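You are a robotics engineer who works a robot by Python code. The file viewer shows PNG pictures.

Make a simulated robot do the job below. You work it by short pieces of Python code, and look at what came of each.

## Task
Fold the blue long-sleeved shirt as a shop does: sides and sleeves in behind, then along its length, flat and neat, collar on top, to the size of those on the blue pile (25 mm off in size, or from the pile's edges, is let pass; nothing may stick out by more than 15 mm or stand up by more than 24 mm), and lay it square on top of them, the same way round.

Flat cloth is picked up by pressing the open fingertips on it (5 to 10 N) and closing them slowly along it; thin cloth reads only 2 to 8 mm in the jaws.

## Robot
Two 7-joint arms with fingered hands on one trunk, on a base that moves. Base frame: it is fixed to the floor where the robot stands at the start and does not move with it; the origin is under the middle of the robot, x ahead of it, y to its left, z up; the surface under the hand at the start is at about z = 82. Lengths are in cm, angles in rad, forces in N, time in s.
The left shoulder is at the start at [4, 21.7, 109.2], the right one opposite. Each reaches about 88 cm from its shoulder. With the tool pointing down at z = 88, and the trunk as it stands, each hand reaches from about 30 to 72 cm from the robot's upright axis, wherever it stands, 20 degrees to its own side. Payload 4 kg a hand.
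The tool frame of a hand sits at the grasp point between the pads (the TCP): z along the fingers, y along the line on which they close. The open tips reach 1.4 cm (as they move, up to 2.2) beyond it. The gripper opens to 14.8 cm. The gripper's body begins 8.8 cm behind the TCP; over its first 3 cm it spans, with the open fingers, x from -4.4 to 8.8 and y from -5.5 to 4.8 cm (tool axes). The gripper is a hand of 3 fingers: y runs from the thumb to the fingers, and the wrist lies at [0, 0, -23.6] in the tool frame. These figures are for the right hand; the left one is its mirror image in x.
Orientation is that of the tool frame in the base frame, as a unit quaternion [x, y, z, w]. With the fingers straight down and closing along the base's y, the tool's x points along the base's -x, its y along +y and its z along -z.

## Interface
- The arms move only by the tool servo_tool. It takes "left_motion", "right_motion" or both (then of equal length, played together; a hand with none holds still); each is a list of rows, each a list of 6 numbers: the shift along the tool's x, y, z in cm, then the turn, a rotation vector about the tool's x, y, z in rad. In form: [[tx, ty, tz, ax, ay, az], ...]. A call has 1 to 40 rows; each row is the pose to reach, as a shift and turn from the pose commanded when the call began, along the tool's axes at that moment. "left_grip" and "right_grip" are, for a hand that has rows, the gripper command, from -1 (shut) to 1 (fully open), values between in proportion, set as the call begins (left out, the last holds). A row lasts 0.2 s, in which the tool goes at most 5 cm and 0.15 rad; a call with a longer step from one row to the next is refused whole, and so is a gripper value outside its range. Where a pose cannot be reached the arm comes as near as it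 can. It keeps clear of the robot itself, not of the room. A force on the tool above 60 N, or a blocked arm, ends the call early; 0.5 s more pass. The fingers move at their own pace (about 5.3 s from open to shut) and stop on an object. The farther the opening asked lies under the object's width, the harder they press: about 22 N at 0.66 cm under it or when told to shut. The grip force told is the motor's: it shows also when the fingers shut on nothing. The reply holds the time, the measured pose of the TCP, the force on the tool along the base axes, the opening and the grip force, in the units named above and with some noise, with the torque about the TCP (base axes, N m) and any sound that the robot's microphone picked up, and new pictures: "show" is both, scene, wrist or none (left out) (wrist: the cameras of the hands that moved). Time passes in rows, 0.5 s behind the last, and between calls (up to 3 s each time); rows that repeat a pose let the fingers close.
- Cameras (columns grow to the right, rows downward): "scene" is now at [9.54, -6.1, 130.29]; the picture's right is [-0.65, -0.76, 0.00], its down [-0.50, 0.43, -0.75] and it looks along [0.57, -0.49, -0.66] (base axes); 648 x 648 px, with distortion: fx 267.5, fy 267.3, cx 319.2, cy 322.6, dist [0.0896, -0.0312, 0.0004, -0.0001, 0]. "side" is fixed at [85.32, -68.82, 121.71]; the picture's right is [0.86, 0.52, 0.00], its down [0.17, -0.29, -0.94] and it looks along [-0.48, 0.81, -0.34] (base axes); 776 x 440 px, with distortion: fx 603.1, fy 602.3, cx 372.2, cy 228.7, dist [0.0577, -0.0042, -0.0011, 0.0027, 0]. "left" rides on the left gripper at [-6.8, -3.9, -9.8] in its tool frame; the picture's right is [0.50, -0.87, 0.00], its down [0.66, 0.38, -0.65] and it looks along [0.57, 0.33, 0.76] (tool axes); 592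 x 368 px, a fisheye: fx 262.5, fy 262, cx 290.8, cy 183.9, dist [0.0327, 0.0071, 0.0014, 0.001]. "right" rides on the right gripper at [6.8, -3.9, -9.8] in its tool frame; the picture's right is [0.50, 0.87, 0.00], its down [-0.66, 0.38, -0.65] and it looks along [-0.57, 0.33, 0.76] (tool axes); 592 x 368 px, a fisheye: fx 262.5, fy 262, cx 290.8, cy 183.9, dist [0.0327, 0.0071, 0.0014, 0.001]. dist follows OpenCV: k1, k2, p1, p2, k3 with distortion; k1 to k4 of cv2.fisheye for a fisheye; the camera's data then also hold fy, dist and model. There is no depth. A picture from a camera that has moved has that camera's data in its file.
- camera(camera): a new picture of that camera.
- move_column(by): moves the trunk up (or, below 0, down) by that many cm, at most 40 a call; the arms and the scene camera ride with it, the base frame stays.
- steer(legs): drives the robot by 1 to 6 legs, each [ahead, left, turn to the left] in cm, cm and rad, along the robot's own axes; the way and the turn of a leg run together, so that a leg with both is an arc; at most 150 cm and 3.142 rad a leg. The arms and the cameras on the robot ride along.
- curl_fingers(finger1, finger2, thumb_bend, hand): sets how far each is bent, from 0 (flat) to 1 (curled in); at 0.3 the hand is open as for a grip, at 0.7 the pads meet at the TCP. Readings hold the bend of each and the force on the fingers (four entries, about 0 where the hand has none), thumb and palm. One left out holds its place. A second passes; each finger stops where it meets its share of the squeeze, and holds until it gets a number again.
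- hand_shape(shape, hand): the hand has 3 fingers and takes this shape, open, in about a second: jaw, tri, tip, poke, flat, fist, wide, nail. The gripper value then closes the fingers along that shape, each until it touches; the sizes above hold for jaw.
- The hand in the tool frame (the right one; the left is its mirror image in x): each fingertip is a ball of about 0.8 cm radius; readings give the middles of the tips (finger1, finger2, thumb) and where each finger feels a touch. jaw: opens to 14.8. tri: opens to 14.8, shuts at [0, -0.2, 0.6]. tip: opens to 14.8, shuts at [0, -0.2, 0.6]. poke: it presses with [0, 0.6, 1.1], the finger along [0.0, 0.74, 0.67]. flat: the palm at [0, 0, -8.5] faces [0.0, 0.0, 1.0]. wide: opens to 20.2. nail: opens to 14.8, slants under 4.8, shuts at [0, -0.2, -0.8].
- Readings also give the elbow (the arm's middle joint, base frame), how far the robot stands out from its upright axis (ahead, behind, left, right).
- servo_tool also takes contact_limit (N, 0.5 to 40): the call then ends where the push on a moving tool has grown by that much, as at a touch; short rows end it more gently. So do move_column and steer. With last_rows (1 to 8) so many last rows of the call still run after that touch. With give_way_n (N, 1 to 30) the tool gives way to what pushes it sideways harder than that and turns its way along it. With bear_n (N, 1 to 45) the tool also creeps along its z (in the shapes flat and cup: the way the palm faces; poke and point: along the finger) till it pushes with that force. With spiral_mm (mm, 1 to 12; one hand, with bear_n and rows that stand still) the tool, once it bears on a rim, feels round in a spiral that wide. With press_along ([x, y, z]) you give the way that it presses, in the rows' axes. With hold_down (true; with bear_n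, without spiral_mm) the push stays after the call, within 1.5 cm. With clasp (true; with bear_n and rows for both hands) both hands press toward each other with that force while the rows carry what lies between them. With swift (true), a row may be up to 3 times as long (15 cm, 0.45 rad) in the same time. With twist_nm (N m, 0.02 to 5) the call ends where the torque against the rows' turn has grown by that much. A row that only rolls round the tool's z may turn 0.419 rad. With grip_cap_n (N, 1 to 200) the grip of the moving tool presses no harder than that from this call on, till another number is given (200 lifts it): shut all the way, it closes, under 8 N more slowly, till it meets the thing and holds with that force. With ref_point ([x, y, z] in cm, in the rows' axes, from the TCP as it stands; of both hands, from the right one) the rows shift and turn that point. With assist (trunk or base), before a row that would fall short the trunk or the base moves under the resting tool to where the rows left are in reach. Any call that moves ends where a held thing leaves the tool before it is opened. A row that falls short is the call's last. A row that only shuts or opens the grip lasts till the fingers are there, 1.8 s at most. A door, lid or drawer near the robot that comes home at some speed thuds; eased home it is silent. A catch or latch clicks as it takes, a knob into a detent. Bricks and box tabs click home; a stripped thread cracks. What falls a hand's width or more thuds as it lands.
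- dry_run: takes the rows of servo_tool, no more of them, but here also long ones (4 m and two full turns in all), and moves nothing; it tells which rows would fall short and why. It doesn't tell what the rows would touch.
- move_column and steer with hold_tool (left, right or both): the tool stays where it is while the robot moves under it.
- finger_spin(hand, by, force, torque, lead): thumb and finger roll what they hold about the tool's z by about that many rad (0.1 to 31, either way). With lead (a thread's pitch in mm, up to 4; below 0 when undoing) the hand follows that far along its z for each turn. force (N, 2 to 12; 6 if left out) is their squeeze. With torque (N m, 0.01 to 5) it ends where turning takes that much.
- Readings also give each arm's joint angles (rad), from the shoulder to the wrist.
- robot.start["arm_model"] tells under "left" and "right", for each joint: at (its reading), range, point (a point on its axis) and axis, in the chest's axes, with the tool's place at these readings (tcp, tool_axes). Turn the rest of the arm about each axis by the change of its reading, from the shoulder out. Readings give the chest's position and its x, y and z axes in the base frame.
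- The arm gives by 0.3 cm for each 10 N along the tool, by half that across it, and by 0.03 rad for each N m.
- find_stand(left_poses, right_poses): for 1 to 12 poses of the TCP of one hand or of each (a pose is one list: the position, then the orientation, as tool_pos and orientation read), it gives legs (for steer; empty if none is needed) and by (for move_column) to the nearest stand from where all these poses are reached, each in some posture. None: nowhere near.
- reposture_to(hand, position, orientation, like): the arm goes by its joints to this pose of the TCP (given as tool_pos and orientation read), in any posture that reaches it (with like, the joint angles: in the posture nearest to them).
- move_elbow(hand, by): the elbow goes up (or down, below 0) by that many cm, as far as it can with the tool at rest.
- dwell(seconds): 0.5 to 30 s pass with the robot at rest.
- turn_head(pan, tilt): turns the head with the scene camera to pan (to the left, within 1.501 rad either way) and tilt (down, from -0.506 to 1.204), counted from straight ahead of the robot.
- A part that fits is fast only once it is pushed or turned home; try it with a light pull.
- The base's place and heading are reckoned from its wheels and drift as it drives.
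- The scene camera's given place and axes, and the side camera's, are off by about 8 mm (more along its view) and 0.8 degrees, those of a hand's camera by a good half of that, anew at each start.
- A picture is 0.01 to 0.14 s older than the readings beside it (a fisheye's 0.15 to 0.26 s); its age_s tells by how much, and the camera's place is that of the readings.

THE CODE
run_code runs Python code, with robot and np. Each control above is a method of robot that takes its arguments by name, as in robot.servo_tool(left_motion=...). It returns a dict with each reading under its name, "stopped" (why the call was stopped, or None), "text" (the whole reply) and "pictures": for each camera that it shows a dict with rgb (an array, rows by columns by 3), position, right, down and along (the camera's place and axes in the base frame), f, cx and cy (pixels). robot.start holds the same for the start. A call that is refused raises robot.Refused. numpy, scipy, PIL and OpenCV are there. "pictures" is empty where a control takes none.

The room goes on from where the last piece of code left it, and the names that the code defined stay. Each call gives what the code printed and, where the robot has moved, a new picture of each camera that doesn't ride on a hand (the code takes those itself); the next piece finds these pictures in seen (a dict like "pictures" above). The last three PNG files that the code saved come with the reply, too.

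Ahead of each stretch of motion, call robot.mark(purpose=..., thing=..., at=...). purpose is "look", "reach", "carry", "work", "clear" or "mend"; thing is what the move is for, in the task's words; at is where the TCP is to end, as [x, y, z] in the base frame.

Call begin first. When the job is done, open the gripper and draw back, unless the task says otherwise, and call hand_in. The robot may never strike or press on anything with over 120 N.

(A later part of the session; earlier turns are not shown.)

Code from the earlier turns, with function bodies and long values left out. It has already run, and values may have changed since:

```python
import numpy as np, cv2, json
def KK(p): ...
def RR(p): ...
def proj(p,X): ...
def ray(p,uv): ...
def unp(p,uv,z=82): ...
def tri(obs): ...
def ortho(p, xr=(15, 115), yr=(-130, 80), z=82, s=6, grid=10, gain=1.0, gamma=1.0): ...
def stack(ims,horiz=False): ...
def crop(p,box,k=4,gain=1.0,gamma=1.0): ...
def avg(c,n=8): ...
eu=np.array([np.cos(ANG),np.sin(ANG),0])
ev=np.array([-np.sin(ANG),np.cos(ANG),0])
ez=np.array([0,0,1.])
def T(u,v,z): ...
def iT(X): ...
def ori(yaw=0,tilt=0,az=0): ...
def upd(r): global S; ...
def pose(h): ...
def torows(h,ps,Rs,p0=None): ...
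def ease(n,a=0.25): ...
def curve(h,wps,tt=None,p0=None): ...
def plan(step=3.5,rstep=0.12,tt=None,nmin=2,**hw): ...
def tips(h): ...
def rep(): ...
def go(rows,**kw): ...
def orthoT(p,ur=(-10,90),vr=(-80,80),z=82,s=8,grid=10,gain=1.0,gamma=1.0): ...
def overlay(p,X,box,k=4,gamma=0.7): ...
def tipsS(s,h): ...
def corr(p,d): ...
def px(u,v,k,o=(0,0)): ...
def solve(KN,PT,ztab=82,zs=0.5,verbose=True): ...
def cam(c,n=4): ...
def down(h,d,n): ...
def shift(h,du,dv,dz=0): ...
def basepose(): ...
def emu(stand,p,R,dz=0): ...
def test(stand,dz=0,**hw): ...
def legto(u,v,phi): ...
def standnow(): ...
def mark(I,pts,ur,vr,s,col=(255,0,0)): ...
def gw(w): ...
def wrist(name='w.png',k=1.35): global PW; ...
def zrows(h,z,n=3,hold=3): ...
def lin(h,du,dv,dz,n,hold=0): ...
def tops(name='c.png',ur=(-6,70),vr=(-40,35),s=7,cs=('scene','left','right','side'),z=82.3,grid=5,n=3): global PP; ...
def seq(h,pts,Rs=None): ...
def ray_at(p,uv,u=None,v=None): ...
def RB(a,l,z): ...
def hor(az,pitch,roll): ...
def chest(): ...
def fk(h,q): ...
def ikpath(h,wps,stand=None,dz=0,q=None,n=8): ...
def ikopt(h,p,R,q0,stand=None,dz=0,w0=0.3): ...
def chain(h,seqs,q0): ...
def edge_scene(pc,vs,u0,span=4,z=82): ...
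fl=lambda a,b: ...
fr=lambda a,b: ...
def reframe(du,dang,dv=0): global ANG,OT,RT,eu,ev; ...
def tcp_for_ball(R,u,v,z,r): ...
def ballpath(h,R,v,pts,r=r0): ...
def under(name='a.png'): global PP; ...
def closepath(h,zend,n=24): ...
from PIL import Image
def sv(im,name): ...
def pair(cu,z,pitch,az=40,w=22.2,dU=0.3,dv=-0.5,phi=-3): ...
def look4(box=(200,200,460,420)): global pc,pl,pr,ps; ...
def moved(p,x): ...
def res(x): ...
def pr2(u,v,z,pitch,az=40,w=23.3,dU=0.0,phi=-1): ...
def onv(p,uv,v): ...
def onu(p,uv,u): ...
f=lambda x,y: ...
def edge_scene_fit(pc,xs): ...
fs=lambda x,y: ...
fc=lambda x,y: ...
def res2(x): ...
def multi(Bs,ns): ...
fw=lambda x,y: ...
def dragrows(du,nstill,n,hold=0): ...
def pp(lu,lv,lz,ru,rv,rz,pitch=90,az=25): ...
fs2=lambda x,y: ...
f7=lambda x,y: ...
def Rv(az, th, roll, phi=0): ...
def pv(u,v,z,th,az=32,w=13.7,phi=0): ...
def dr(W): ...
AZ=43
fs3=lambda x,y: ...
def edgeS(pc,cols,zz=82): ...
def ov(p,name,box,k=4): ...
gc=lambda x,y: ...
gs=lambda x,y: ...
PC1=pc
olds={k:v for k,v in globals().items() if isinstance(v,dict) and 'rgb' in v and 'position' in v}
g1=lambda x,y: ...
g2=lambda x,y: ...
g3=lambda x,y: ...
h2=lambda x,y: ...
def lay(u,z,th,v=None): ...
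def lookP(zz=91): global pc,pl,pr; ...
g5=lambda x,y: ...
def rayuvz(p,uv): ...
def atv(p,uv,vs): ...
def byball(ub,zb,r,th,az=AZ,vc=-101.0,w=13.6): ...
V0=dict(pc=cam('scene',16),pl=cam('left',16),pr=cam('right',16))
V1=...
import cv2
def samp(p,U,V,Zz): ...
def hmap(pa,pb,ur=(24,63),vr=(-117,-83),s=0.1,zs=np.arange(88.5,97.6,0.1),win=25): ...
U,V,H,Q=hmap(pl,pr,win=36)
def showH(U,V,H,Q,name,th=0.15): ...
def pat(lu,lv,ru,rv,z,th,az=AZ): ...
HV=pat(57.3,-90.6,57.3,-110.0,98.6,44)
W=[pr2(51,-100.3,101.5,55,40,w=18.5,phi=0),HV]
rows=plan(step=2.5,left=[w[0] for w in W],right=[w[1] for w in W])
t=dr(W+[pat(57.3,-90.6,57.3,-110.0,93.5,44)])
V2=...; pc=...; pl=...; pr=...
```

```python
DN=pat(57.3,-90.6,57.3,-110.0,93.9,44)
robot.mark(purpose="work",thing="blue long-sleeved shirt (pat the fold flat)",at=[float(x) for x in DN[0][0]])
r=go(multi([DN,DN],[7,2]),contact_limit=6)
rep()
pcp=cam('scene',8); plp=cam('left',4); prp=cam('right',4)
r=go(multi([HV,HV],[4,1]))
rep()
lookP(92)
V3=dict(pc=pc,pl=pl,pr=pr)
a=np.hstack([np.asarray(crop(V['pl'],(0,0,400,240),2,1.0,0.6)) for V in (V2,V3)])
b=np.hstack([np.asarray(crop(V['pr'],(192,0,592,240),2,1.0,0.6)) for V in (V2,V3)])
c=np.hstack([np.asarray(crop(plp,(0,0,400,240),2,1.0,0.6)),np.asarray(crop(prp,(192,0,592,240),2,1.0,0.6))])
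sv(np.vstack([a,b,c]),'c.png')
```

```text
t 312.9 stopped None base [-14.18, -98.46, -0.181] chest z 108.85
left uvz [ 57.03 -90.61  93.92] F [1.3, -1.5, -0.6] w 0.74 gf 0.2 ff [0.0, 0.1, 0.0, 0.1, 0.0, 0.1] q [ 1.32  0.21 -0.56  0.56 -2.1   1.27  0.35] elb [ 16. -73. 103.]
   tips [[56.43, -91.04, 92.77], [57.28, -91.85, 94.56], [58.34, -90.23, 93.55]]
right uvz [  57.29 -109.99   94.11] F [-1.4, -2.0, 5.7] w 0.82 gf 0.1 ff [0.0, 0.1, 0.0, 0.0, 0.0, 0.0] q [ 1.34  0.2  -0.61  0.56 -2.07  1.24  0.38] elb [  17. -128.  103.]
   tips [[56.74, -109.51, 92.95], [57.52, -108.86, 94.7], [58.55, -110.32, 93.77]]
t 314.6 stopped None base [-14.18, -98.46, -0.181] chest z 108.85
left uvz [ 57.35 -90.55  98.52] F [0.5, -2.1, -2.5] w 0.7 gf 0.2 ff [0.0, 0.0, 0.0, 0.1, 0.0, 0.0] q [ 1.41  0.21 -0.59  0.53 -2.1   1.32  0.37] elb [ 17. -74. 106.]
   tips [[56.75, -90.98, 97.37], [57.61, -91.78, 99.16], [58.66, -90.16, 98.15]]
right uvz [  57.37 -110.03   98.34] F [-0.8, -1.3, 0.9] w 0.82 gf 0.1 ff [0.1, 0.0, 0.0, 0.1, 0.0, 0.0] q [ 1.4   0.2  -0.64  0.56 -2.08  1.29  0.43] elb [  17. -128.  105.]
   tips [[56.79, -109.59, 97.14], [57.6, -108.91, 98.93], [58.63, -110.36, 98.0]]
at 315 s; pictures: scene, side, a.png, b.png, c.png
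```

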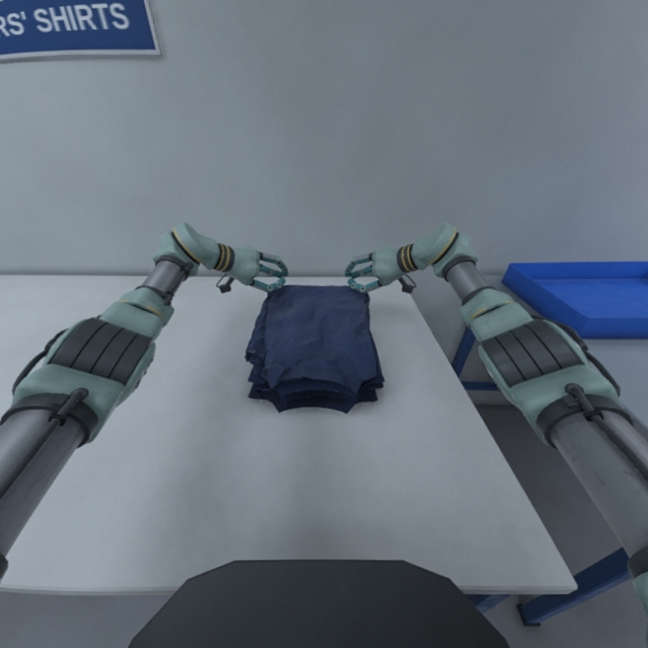

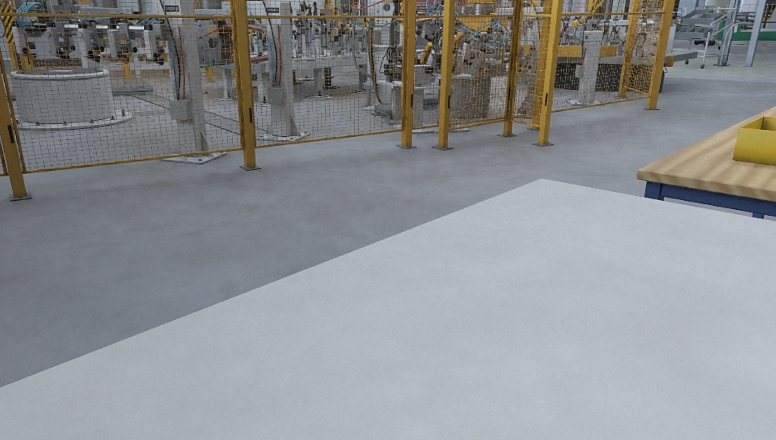

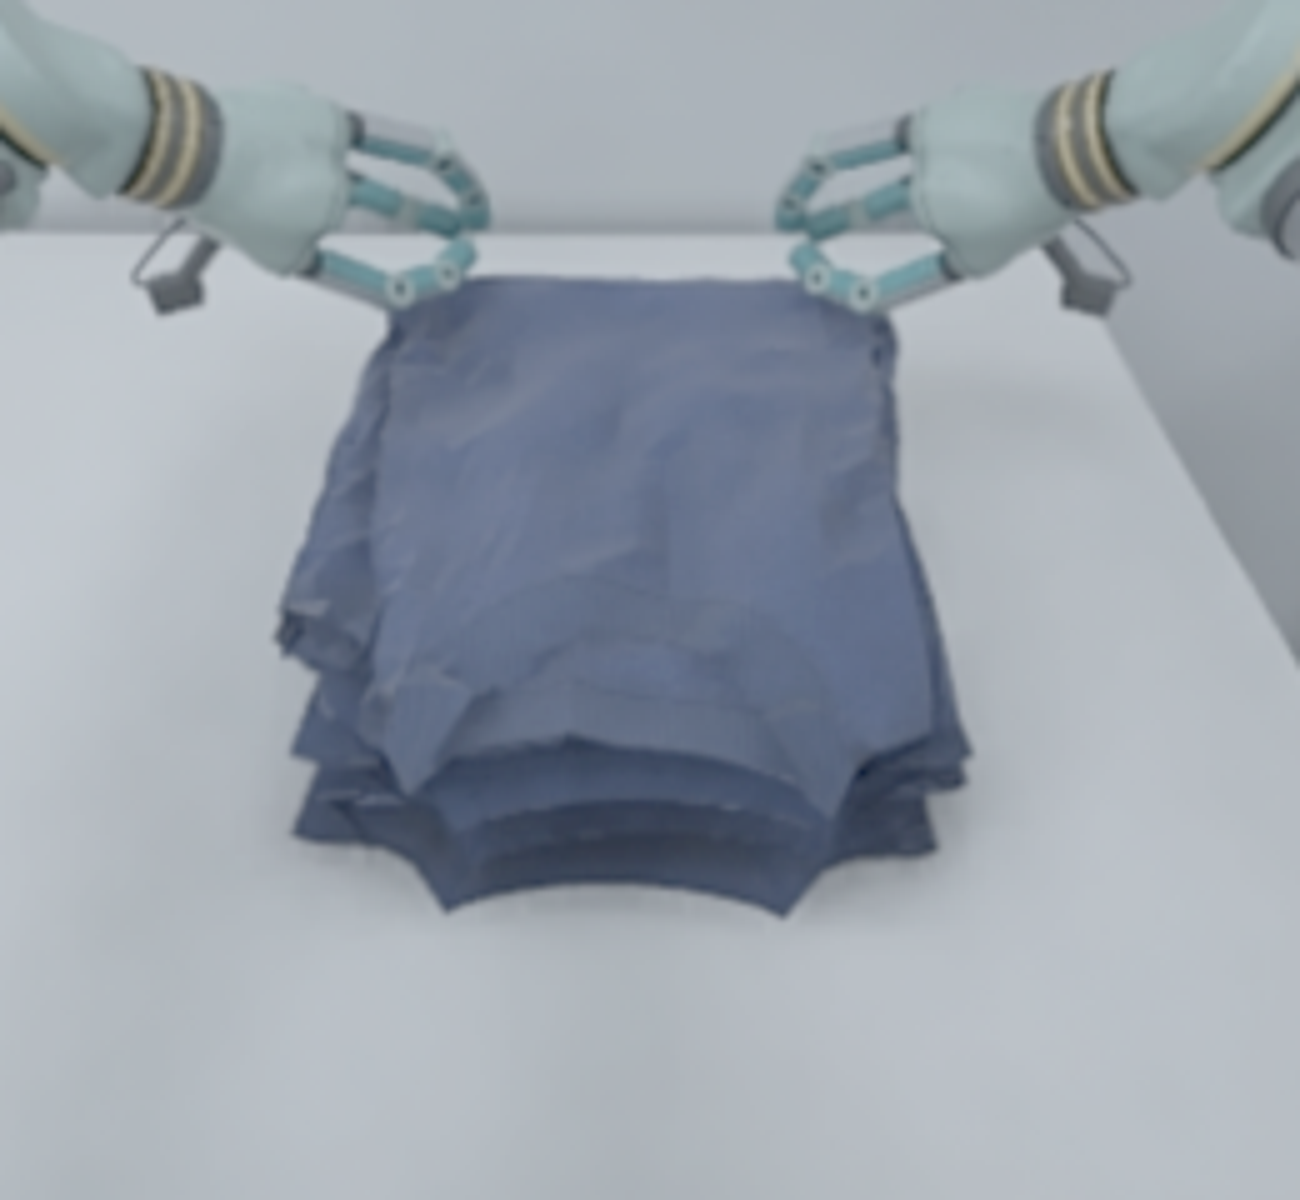

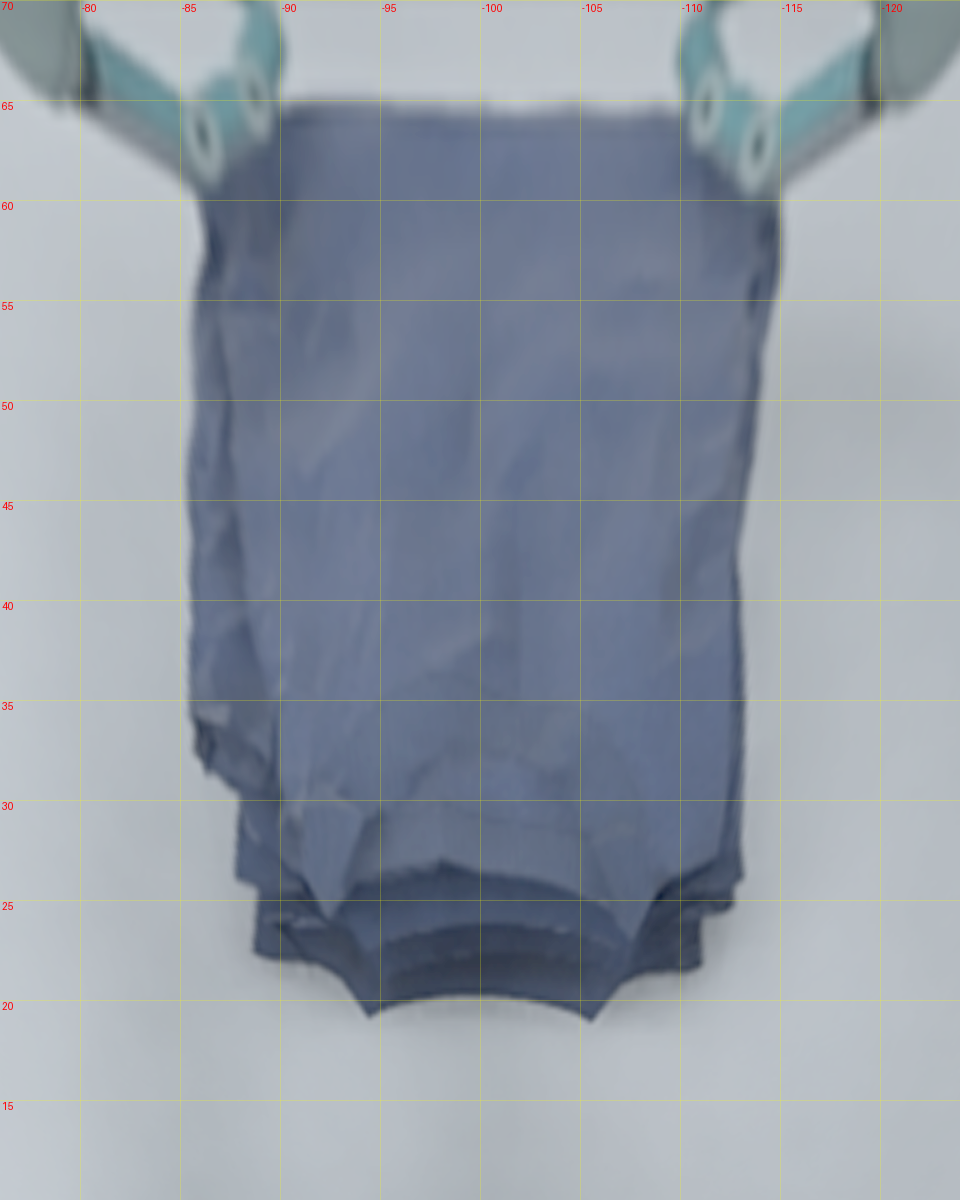

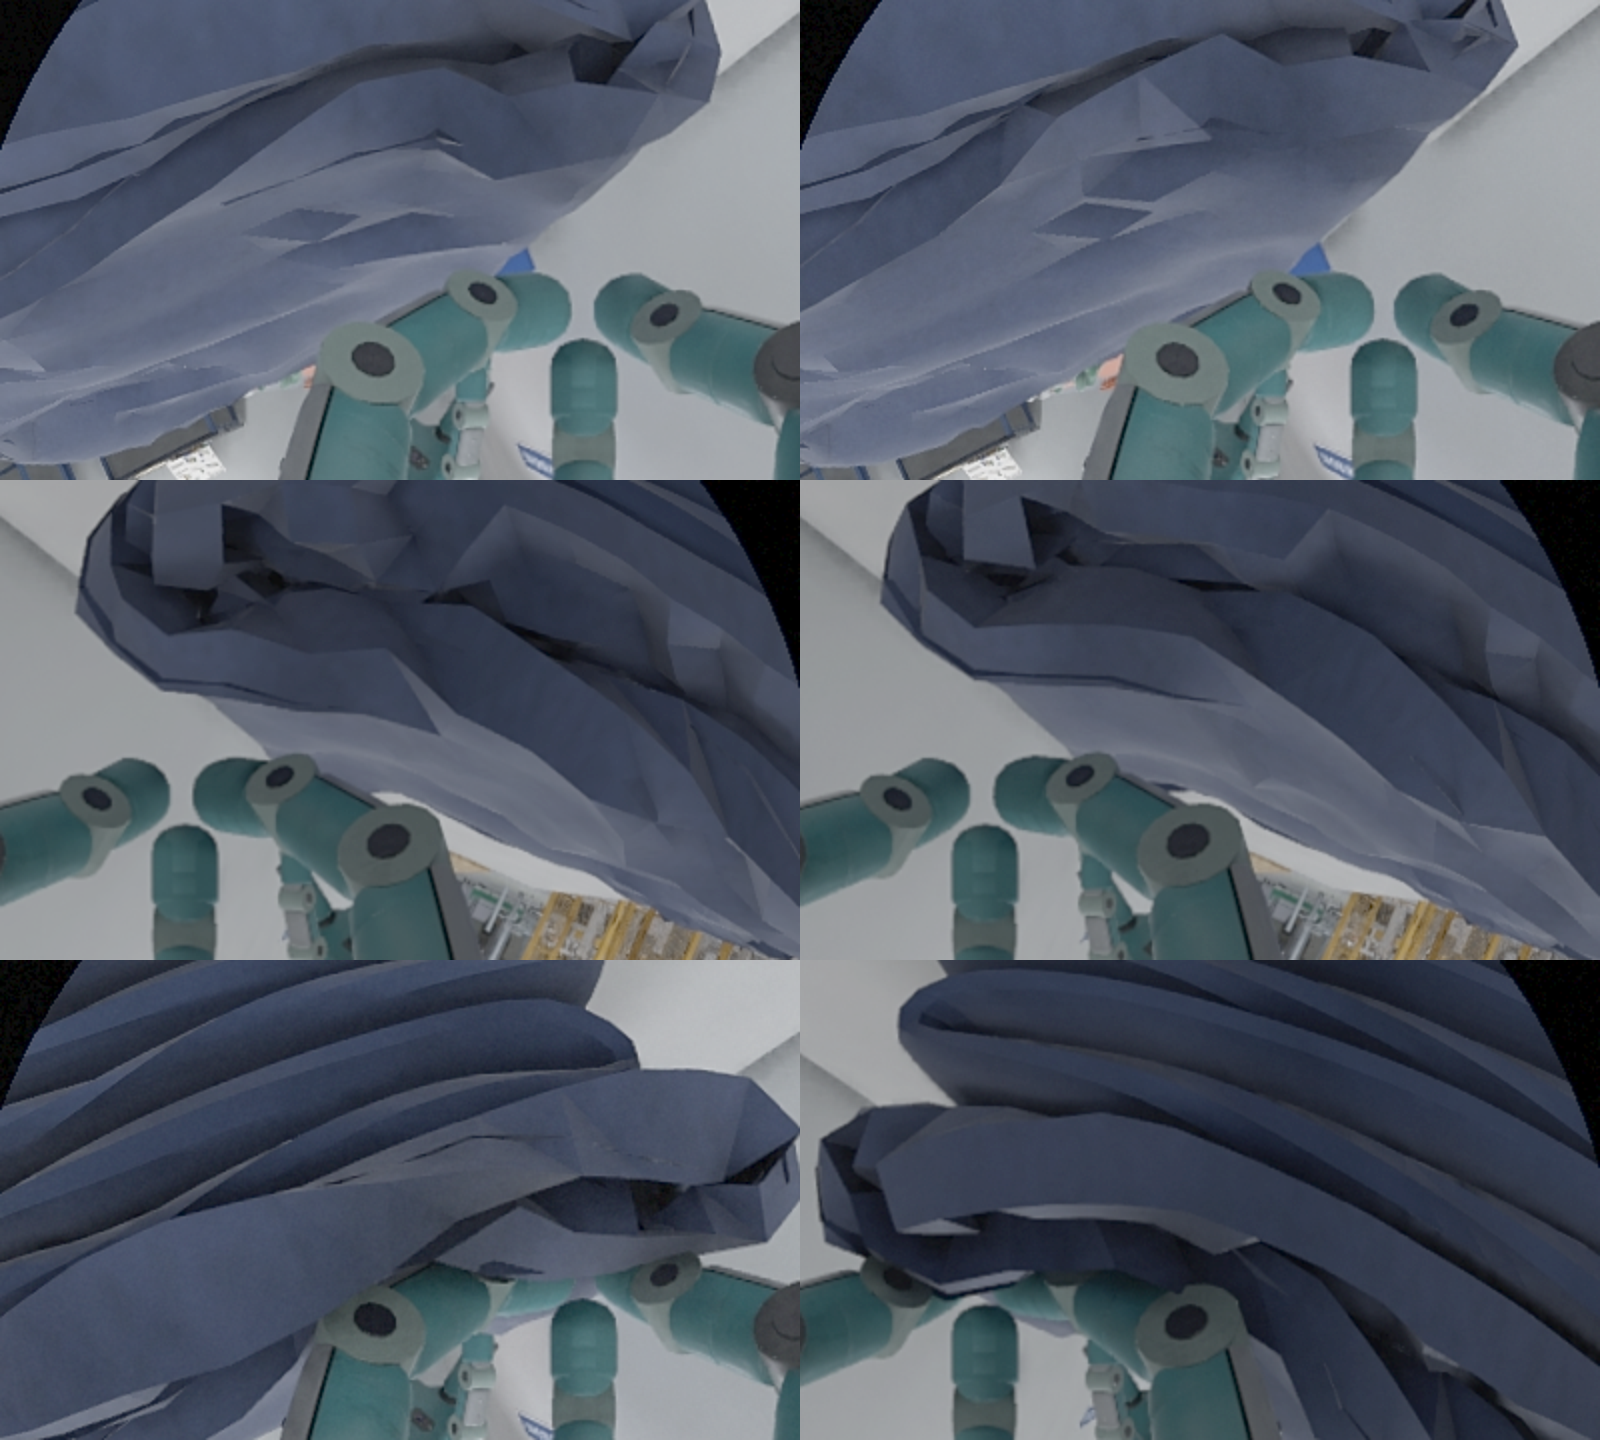

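```python
print('cams',iT(np.array(plp['position'])).round(1),iT(np.array(prp['position'])).round(1),iT(np.array(pl['position'])).round(1),iT(np.array(pr['position'])).round(1))
print('L pile end',atv(plp,(636/2,(1060-960)/2),[-85,-86,-87]))
print('L our apex pressed',atv(plp,(800/2,(1130-960)/2),[-85,-86,-87]))
print('R pile end',atv(prp,(192+(899-800)/2,(1025-960)/2),[-113,-114,-115]))
print('R our apex pressed',atv(prp,(192+(818-800)/2,(1200-960)/2),[-112,-113,-114]))
print('L apex now',atv(pl,((1517-800)/2,42/2),[-85,-86,-87]), 'before',atv(V2['pl'],(719/2,55/2),[-85,-86,-87]))
print('L top now',atv(pl,((1482-800)/2,92/2),[-86,-87]), 'before',atv(V2['pl'],(710/2,100/2),[-86,-87]))
print('R apex now',atv(pr,(192+(880-800)/2,(598-480)/2),[-112,-113,-114]), 'before',atv(V2['pr'],(192+76/2,(608-480)/2),[-112,-113,-114]))
print('R top now',atv(pr,(192+(955-800)/2,(672-480)/2),[-112,-113]), 'before',atv(V2['pr'],(192+163/2,(688-480)/2),[-112,-113]))
a=crop(plp,(0,0,592,368),2,1.0,0.6); b=crop(prp,(0,0,592,368),2,1.0,0.6)
sv(np.vstack([np.asarray(a),np.asarray(b)]),'c.png')
```

```text
cams [ 52.3 -79.   93. ] [  52.2 -121.6   93. ] [ 52.6 -78.9  97.6] [  52.2 -121.6   97.2]
L pile end [[56.9, -85.0, 90.6], [57.7, -86.0, 90.2], [58.5, -87.0, 89.8]]
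L our apex pressed [[59.6, -85.0, 92.3], [60.8, -86.0, 92.2], [62.0, -87.0, 92.1]]
R pile end [[60.3, -113.0, 88.8], [59.4, -114.0, 89.3], [58.4, -115.0, 89.8]]
R our apex pressed [[61.4, -112.0, 93.2], [60.4, -113.0, 93.2], [59.5, -114.0, 93.2]]
L apex now [[59.5, -85.0, 94.4], [60.6, -86.0, 93.8], [61.7, -87.0, 93.3]] before [[59.2, -85.0, 94.5], [60.3, -86.0, 94.0], [61.4, -87.0, 93.5]]
L top now [[59.1, -86.0, 94.8], [60.0, -87.0, 94.4]] before [[59.5, -86.0, 94.9], [60.5, -87.0, 94.6]]
R apex now [[61.2, -112.0, 94.1], [60.3, -113.0, 94.4], [59.3, -114.0, 94.7]] before [[60.9, -112.0, 94.4], [59.9, -113.0, 94.7], [59.0, -114.0, 95.0]]
R top now [[58.3, -112.0, 95.4], [57.7, -113.0, 95.6]] before [[57.6, -112.0, 95.8], [57.0, -113.0, 95.9]]
at 315 s; pictures: c.png
```

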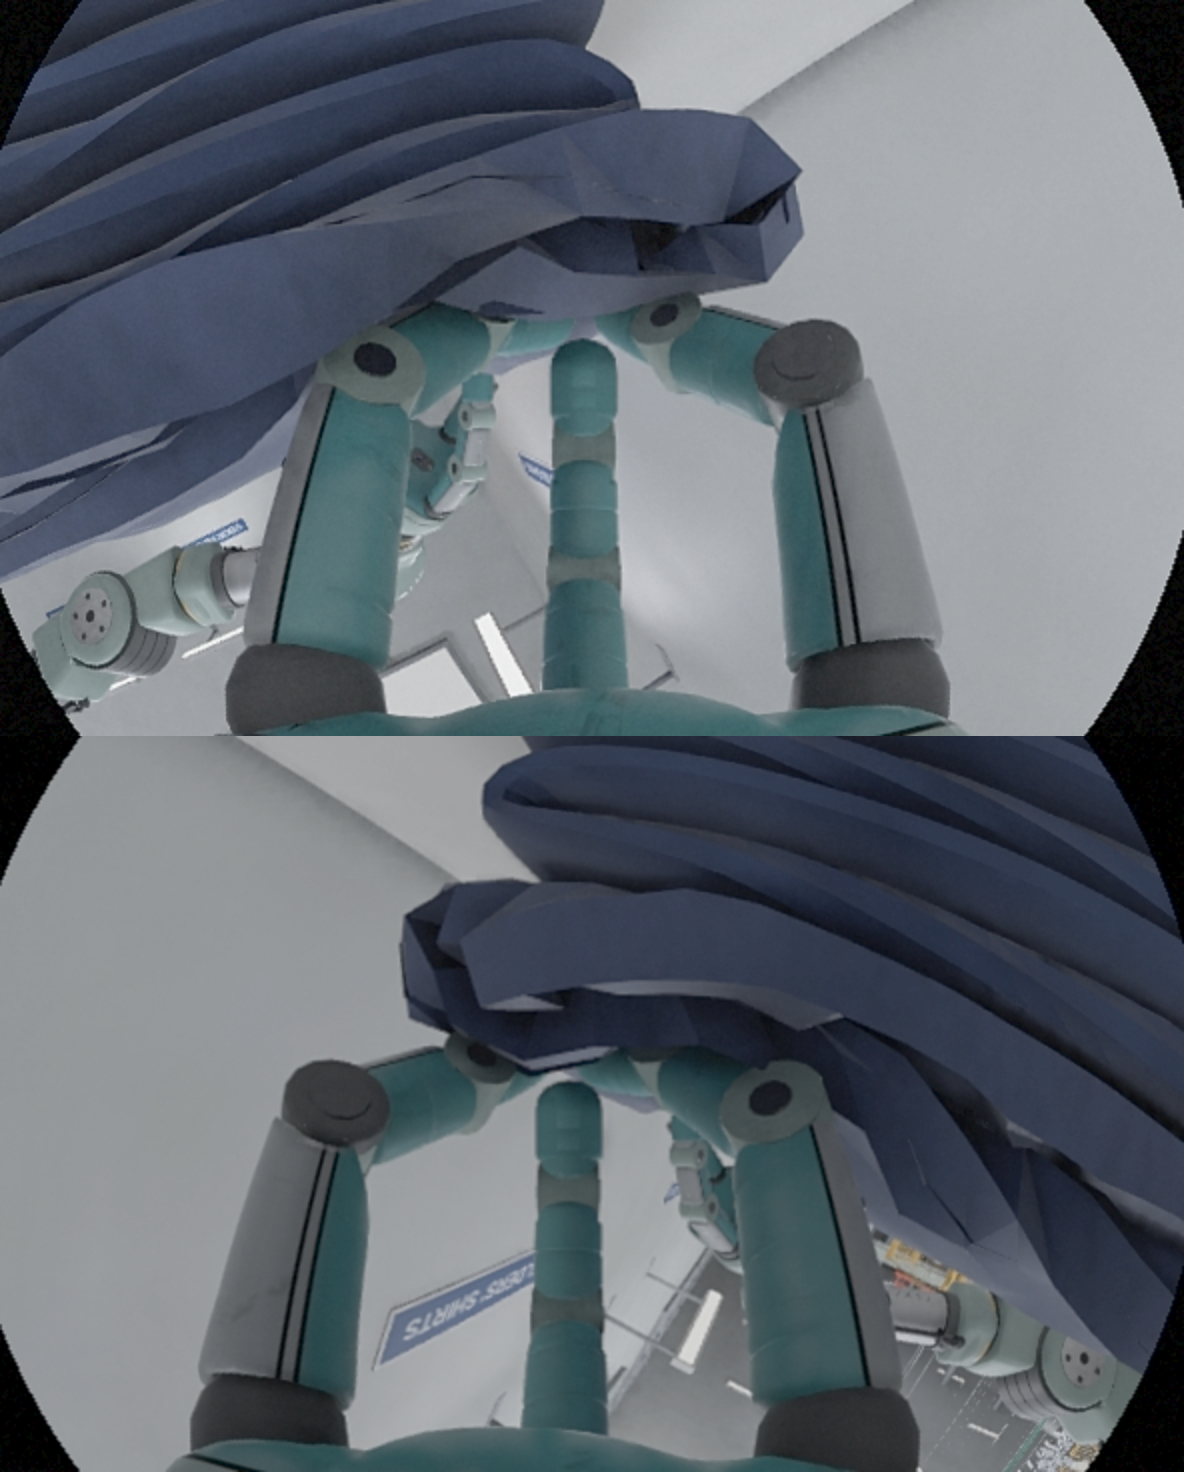

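```python
def ispic(x): return isinstance(x,dict) and 'rgb' in x and 'position' in x
L=[]
for k,v in list(globals().items()):
    if ispic(v): L.append((k,v))
    elif isinstance(v,dict):
        for k2,v2 in v.items():
            if ispic(v2): L.append((f'{k}[{k2!r}]',v2))
            elif isinstance(v2,dict):
                for k3,v3 in v2.items():
                    if ispic(v3): L.append((f'{k}[{k2!r}][{k3!r}]',v3))
    elif isinstance(v,(list,tuple)):
        for i,v2 in enumerate(v):
            if ispic(v2): L.append((f'{k}[{i}]',v2))
X=T(58,-88,89.5)
for k,p in L:
    try:
        uv=proj(p,X)[0]; d=np.array(X)-np.array(p['position'])
        H,W=p['rgb'].shape[:2]
        if 0<uv[0]<W and 0<uv[1]<H and d@np.array(p['along'])>0:
            print(k,(H,W),iT(np.array(p['position'])).round(1),uv.round(0),round(np.linalg.norm(d)))
    except Exception as e: pass
```

```text
seen['scene'] (648, 648) [ -10.7 -101.2  130.9] [276. 300.] 81
v (648, 648) [-32.3 -54.3 129.9] [415. 270.] 104
P['scene'] (648, 648) [-16.4  -6.3 130.3] [403. 223.] 118
P0['scene'] (648, 648) [-16.4  -6.3 130.3] [403. 223.] 118
pc (648, 648) [  -8.8 -101.1  129.8] [274. 303.] 79
pr (368, 592) [  52.2 -121.6   97.2] [371. 121.] 35
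S['pictures']['scene'] (648, 648) [-16.4  -6.3 130.3] [403. 223.] 118
P1 (648, 648) [-32.5 -53.5 129.9] [417. 270.] 105
s0['pictures']['scene'] (648, 648) [-16.4  -6.3 130.3] [403. 223.] 118
s1['pictures']['scene'] (648, 648) [-16.4  -6.3 130.3] [403. 223.] 118
PP['left'] (368, 592) [-4.2 24.3 80.2] [263.  81.] 129
PP['scene'] (648, 648) [-44.5   3.3 130. ] [546. 253.] 143
p0 (648, 648) [-16.4  -6.3 130.3] [403. 223.] 118
PC1 (648, 648) [-32.3 -54.3 129.9] [415. 270.] 104
olds['pc'] (648, 648) [-32.3 -54.3 129.9] [415. 270.] 104
olds['pl'] (368, 592) [  6.3 -35.4 119.4] [383.  79.] 80
olds['p0'] (648, 648) [-16.4  -6.3 130.3] [403. 223.] 118
olds['PC1'] (648, 648) [-32.3 -54.3 129.9] [415. 270.] 104
V0['pc'] (648, 648) [  -8.8 -101.1  129.8] [274. 304.] 79
V0['pr'] (368, 592) [  52.4 -119.4   98.1] [372. 112.] 33
V1['pc'] (648, 648) [  -8.9 -101.2  129.7] [274. 303.] 79
V1['pl'] (368, 592) [ 42.8 -83.6 112.7] [426.  48.] 28
V1['pr'] (368, 592) [  42.4 -116.9  112.6] [210. 219.] 40
V2['pc'] (648, 648) [  -8.9 -101.1  129.8] [274. 303.] 79
V2['pr'] (368, 592) [  51.8 -121.7   97.4] [369. 119.] 35
pcp (648, 648) [  -9.  -101.1  129.8] [274. 304.] 79
plp (368, 592) [ 52.3 -79.   93. ] [295.  57.] 11
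prp (368, 592) [  52.2 -121.6   93. ] [359. 150.] 34
V3['pc'] (648, 648) [  -8.8 -101.1  129.8] [274. 303.] 79
V3['pr'] (368, 592) [  52.2 -121.6   97.2] [371. 121.] 35
at 315 s; pictures: none, as the robot has not moved
```

```python
from PIL import ImageDraw
def ov(p,box,k,pts,gamma=0.5):
    im=crop(p,box,k,1.0,gamma); d=ImageDraw.Draw(im)
    for (u,v,z),c in pts:
        q=proj(p,T(u,v,z))[0]; x=(q[0]-box[0]+.5)*k; y=(q[1]-box[1]+.5)*k
        d.ellipse((x-3,y-3,x+3,y+3),fill=c)
    return im
pts=[((60,-85.4,89.5),'red'),((60,-114.4,89.5),'red'),((58,-86,90),'yellow'),((60,-88,89.3),'lime'),((30,-85.4,89.5),'red'),((30,-114.4,89.5),'red')]
a=ov(PC1,(390,245,520,335),10,pts); sv(a,'a.png')
b=ov(olds['pl'],(330,20,470,140),8,pts); sv(b,'b.png')
c=ov(V1['pl'],(0,0,592,368),2,pts); d=ov(V1['pr'],(0,0,592,368),2,pts); sv(np.vstack([np.asarray(c),np.asarray(d)]),'c.png')
```

```text
at 315 s; pictures: a.png, b.png, c.png
```

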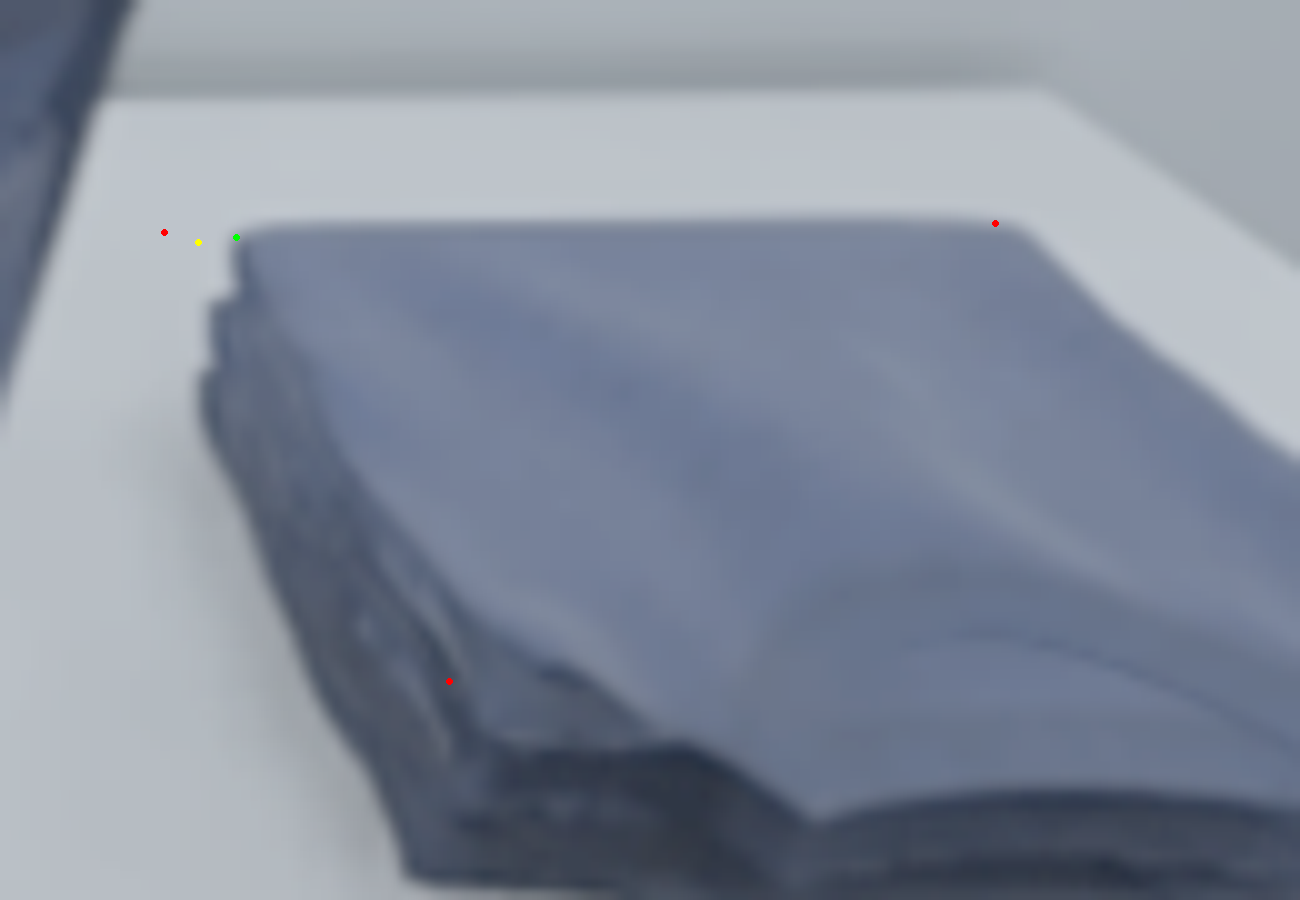

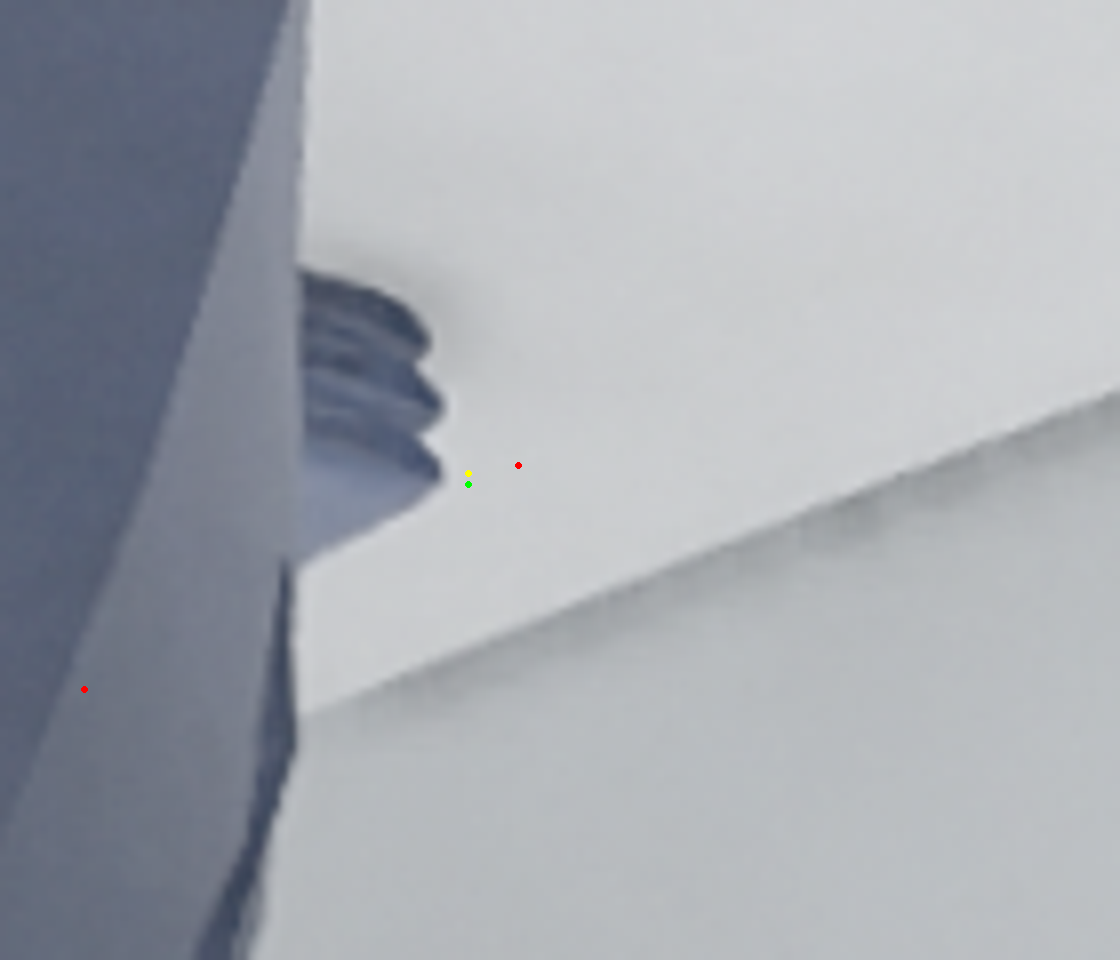

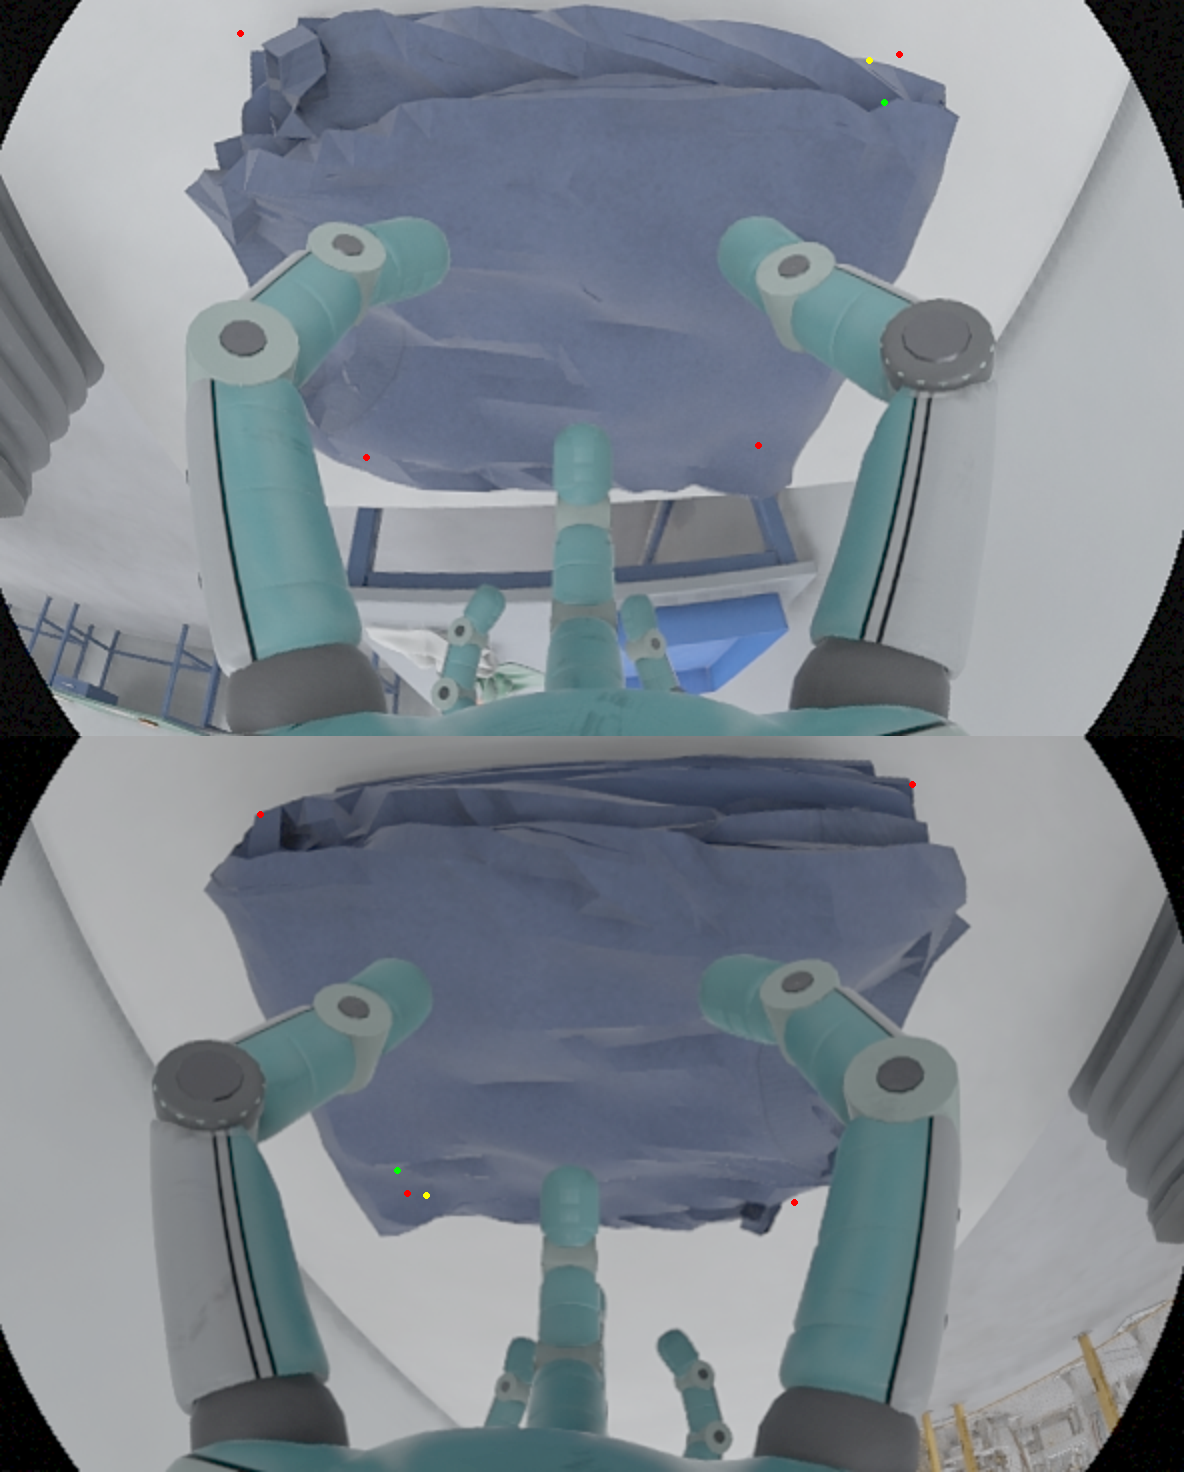

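```python
def grid(p,box,k,gamma=0.5,gain=1.0,st=10):
    im=crop(p,box,k,gain,gamma); d=ImageDraw.Draw(im)
    for x in range((box[0]//st+1)*st,box[2],st):
        X=(x-box[0]+.5)*k; d.line((X,0,X,8),fill='yellow'); d.text((X-8,9),str(x),fill='yellow')
    for y in range((box[1]//st+1)*st,box[3],st):
        Y=(y-box[1]+.5)*k; d.line((0,Y,8,Y),fill='yellow'); d.text((10,Y-5),str(y),fill='yellow')
    return im
a=grid(V1['pr'],(90,0,230,100),8,0.45); b=grid(prp,(190,0,330,100),8,0.45)
sv(np.vstack([np.asarray(a),np.asarray(b)]),'a.png')
a=grid(V0['pr'],(0,0,592,368),2,0.5,st=50); b=grid(V0['pl'],(0,0,592,368),2,0.5,st=50)
sv(np.vstack([np.asarray(a),np.asarray(b)]),'b.png')
a=grid(V1['pr'],(400,0,500,130),8,0.45); b=grid(V1['pl'],(80,0,180,130),8,0.45)
sv(np.hstack([np.asarray(a),np.asarray(b)]),'c.png')
```

```text
at 315 s; pictures: a.png, b.png, c.png
```

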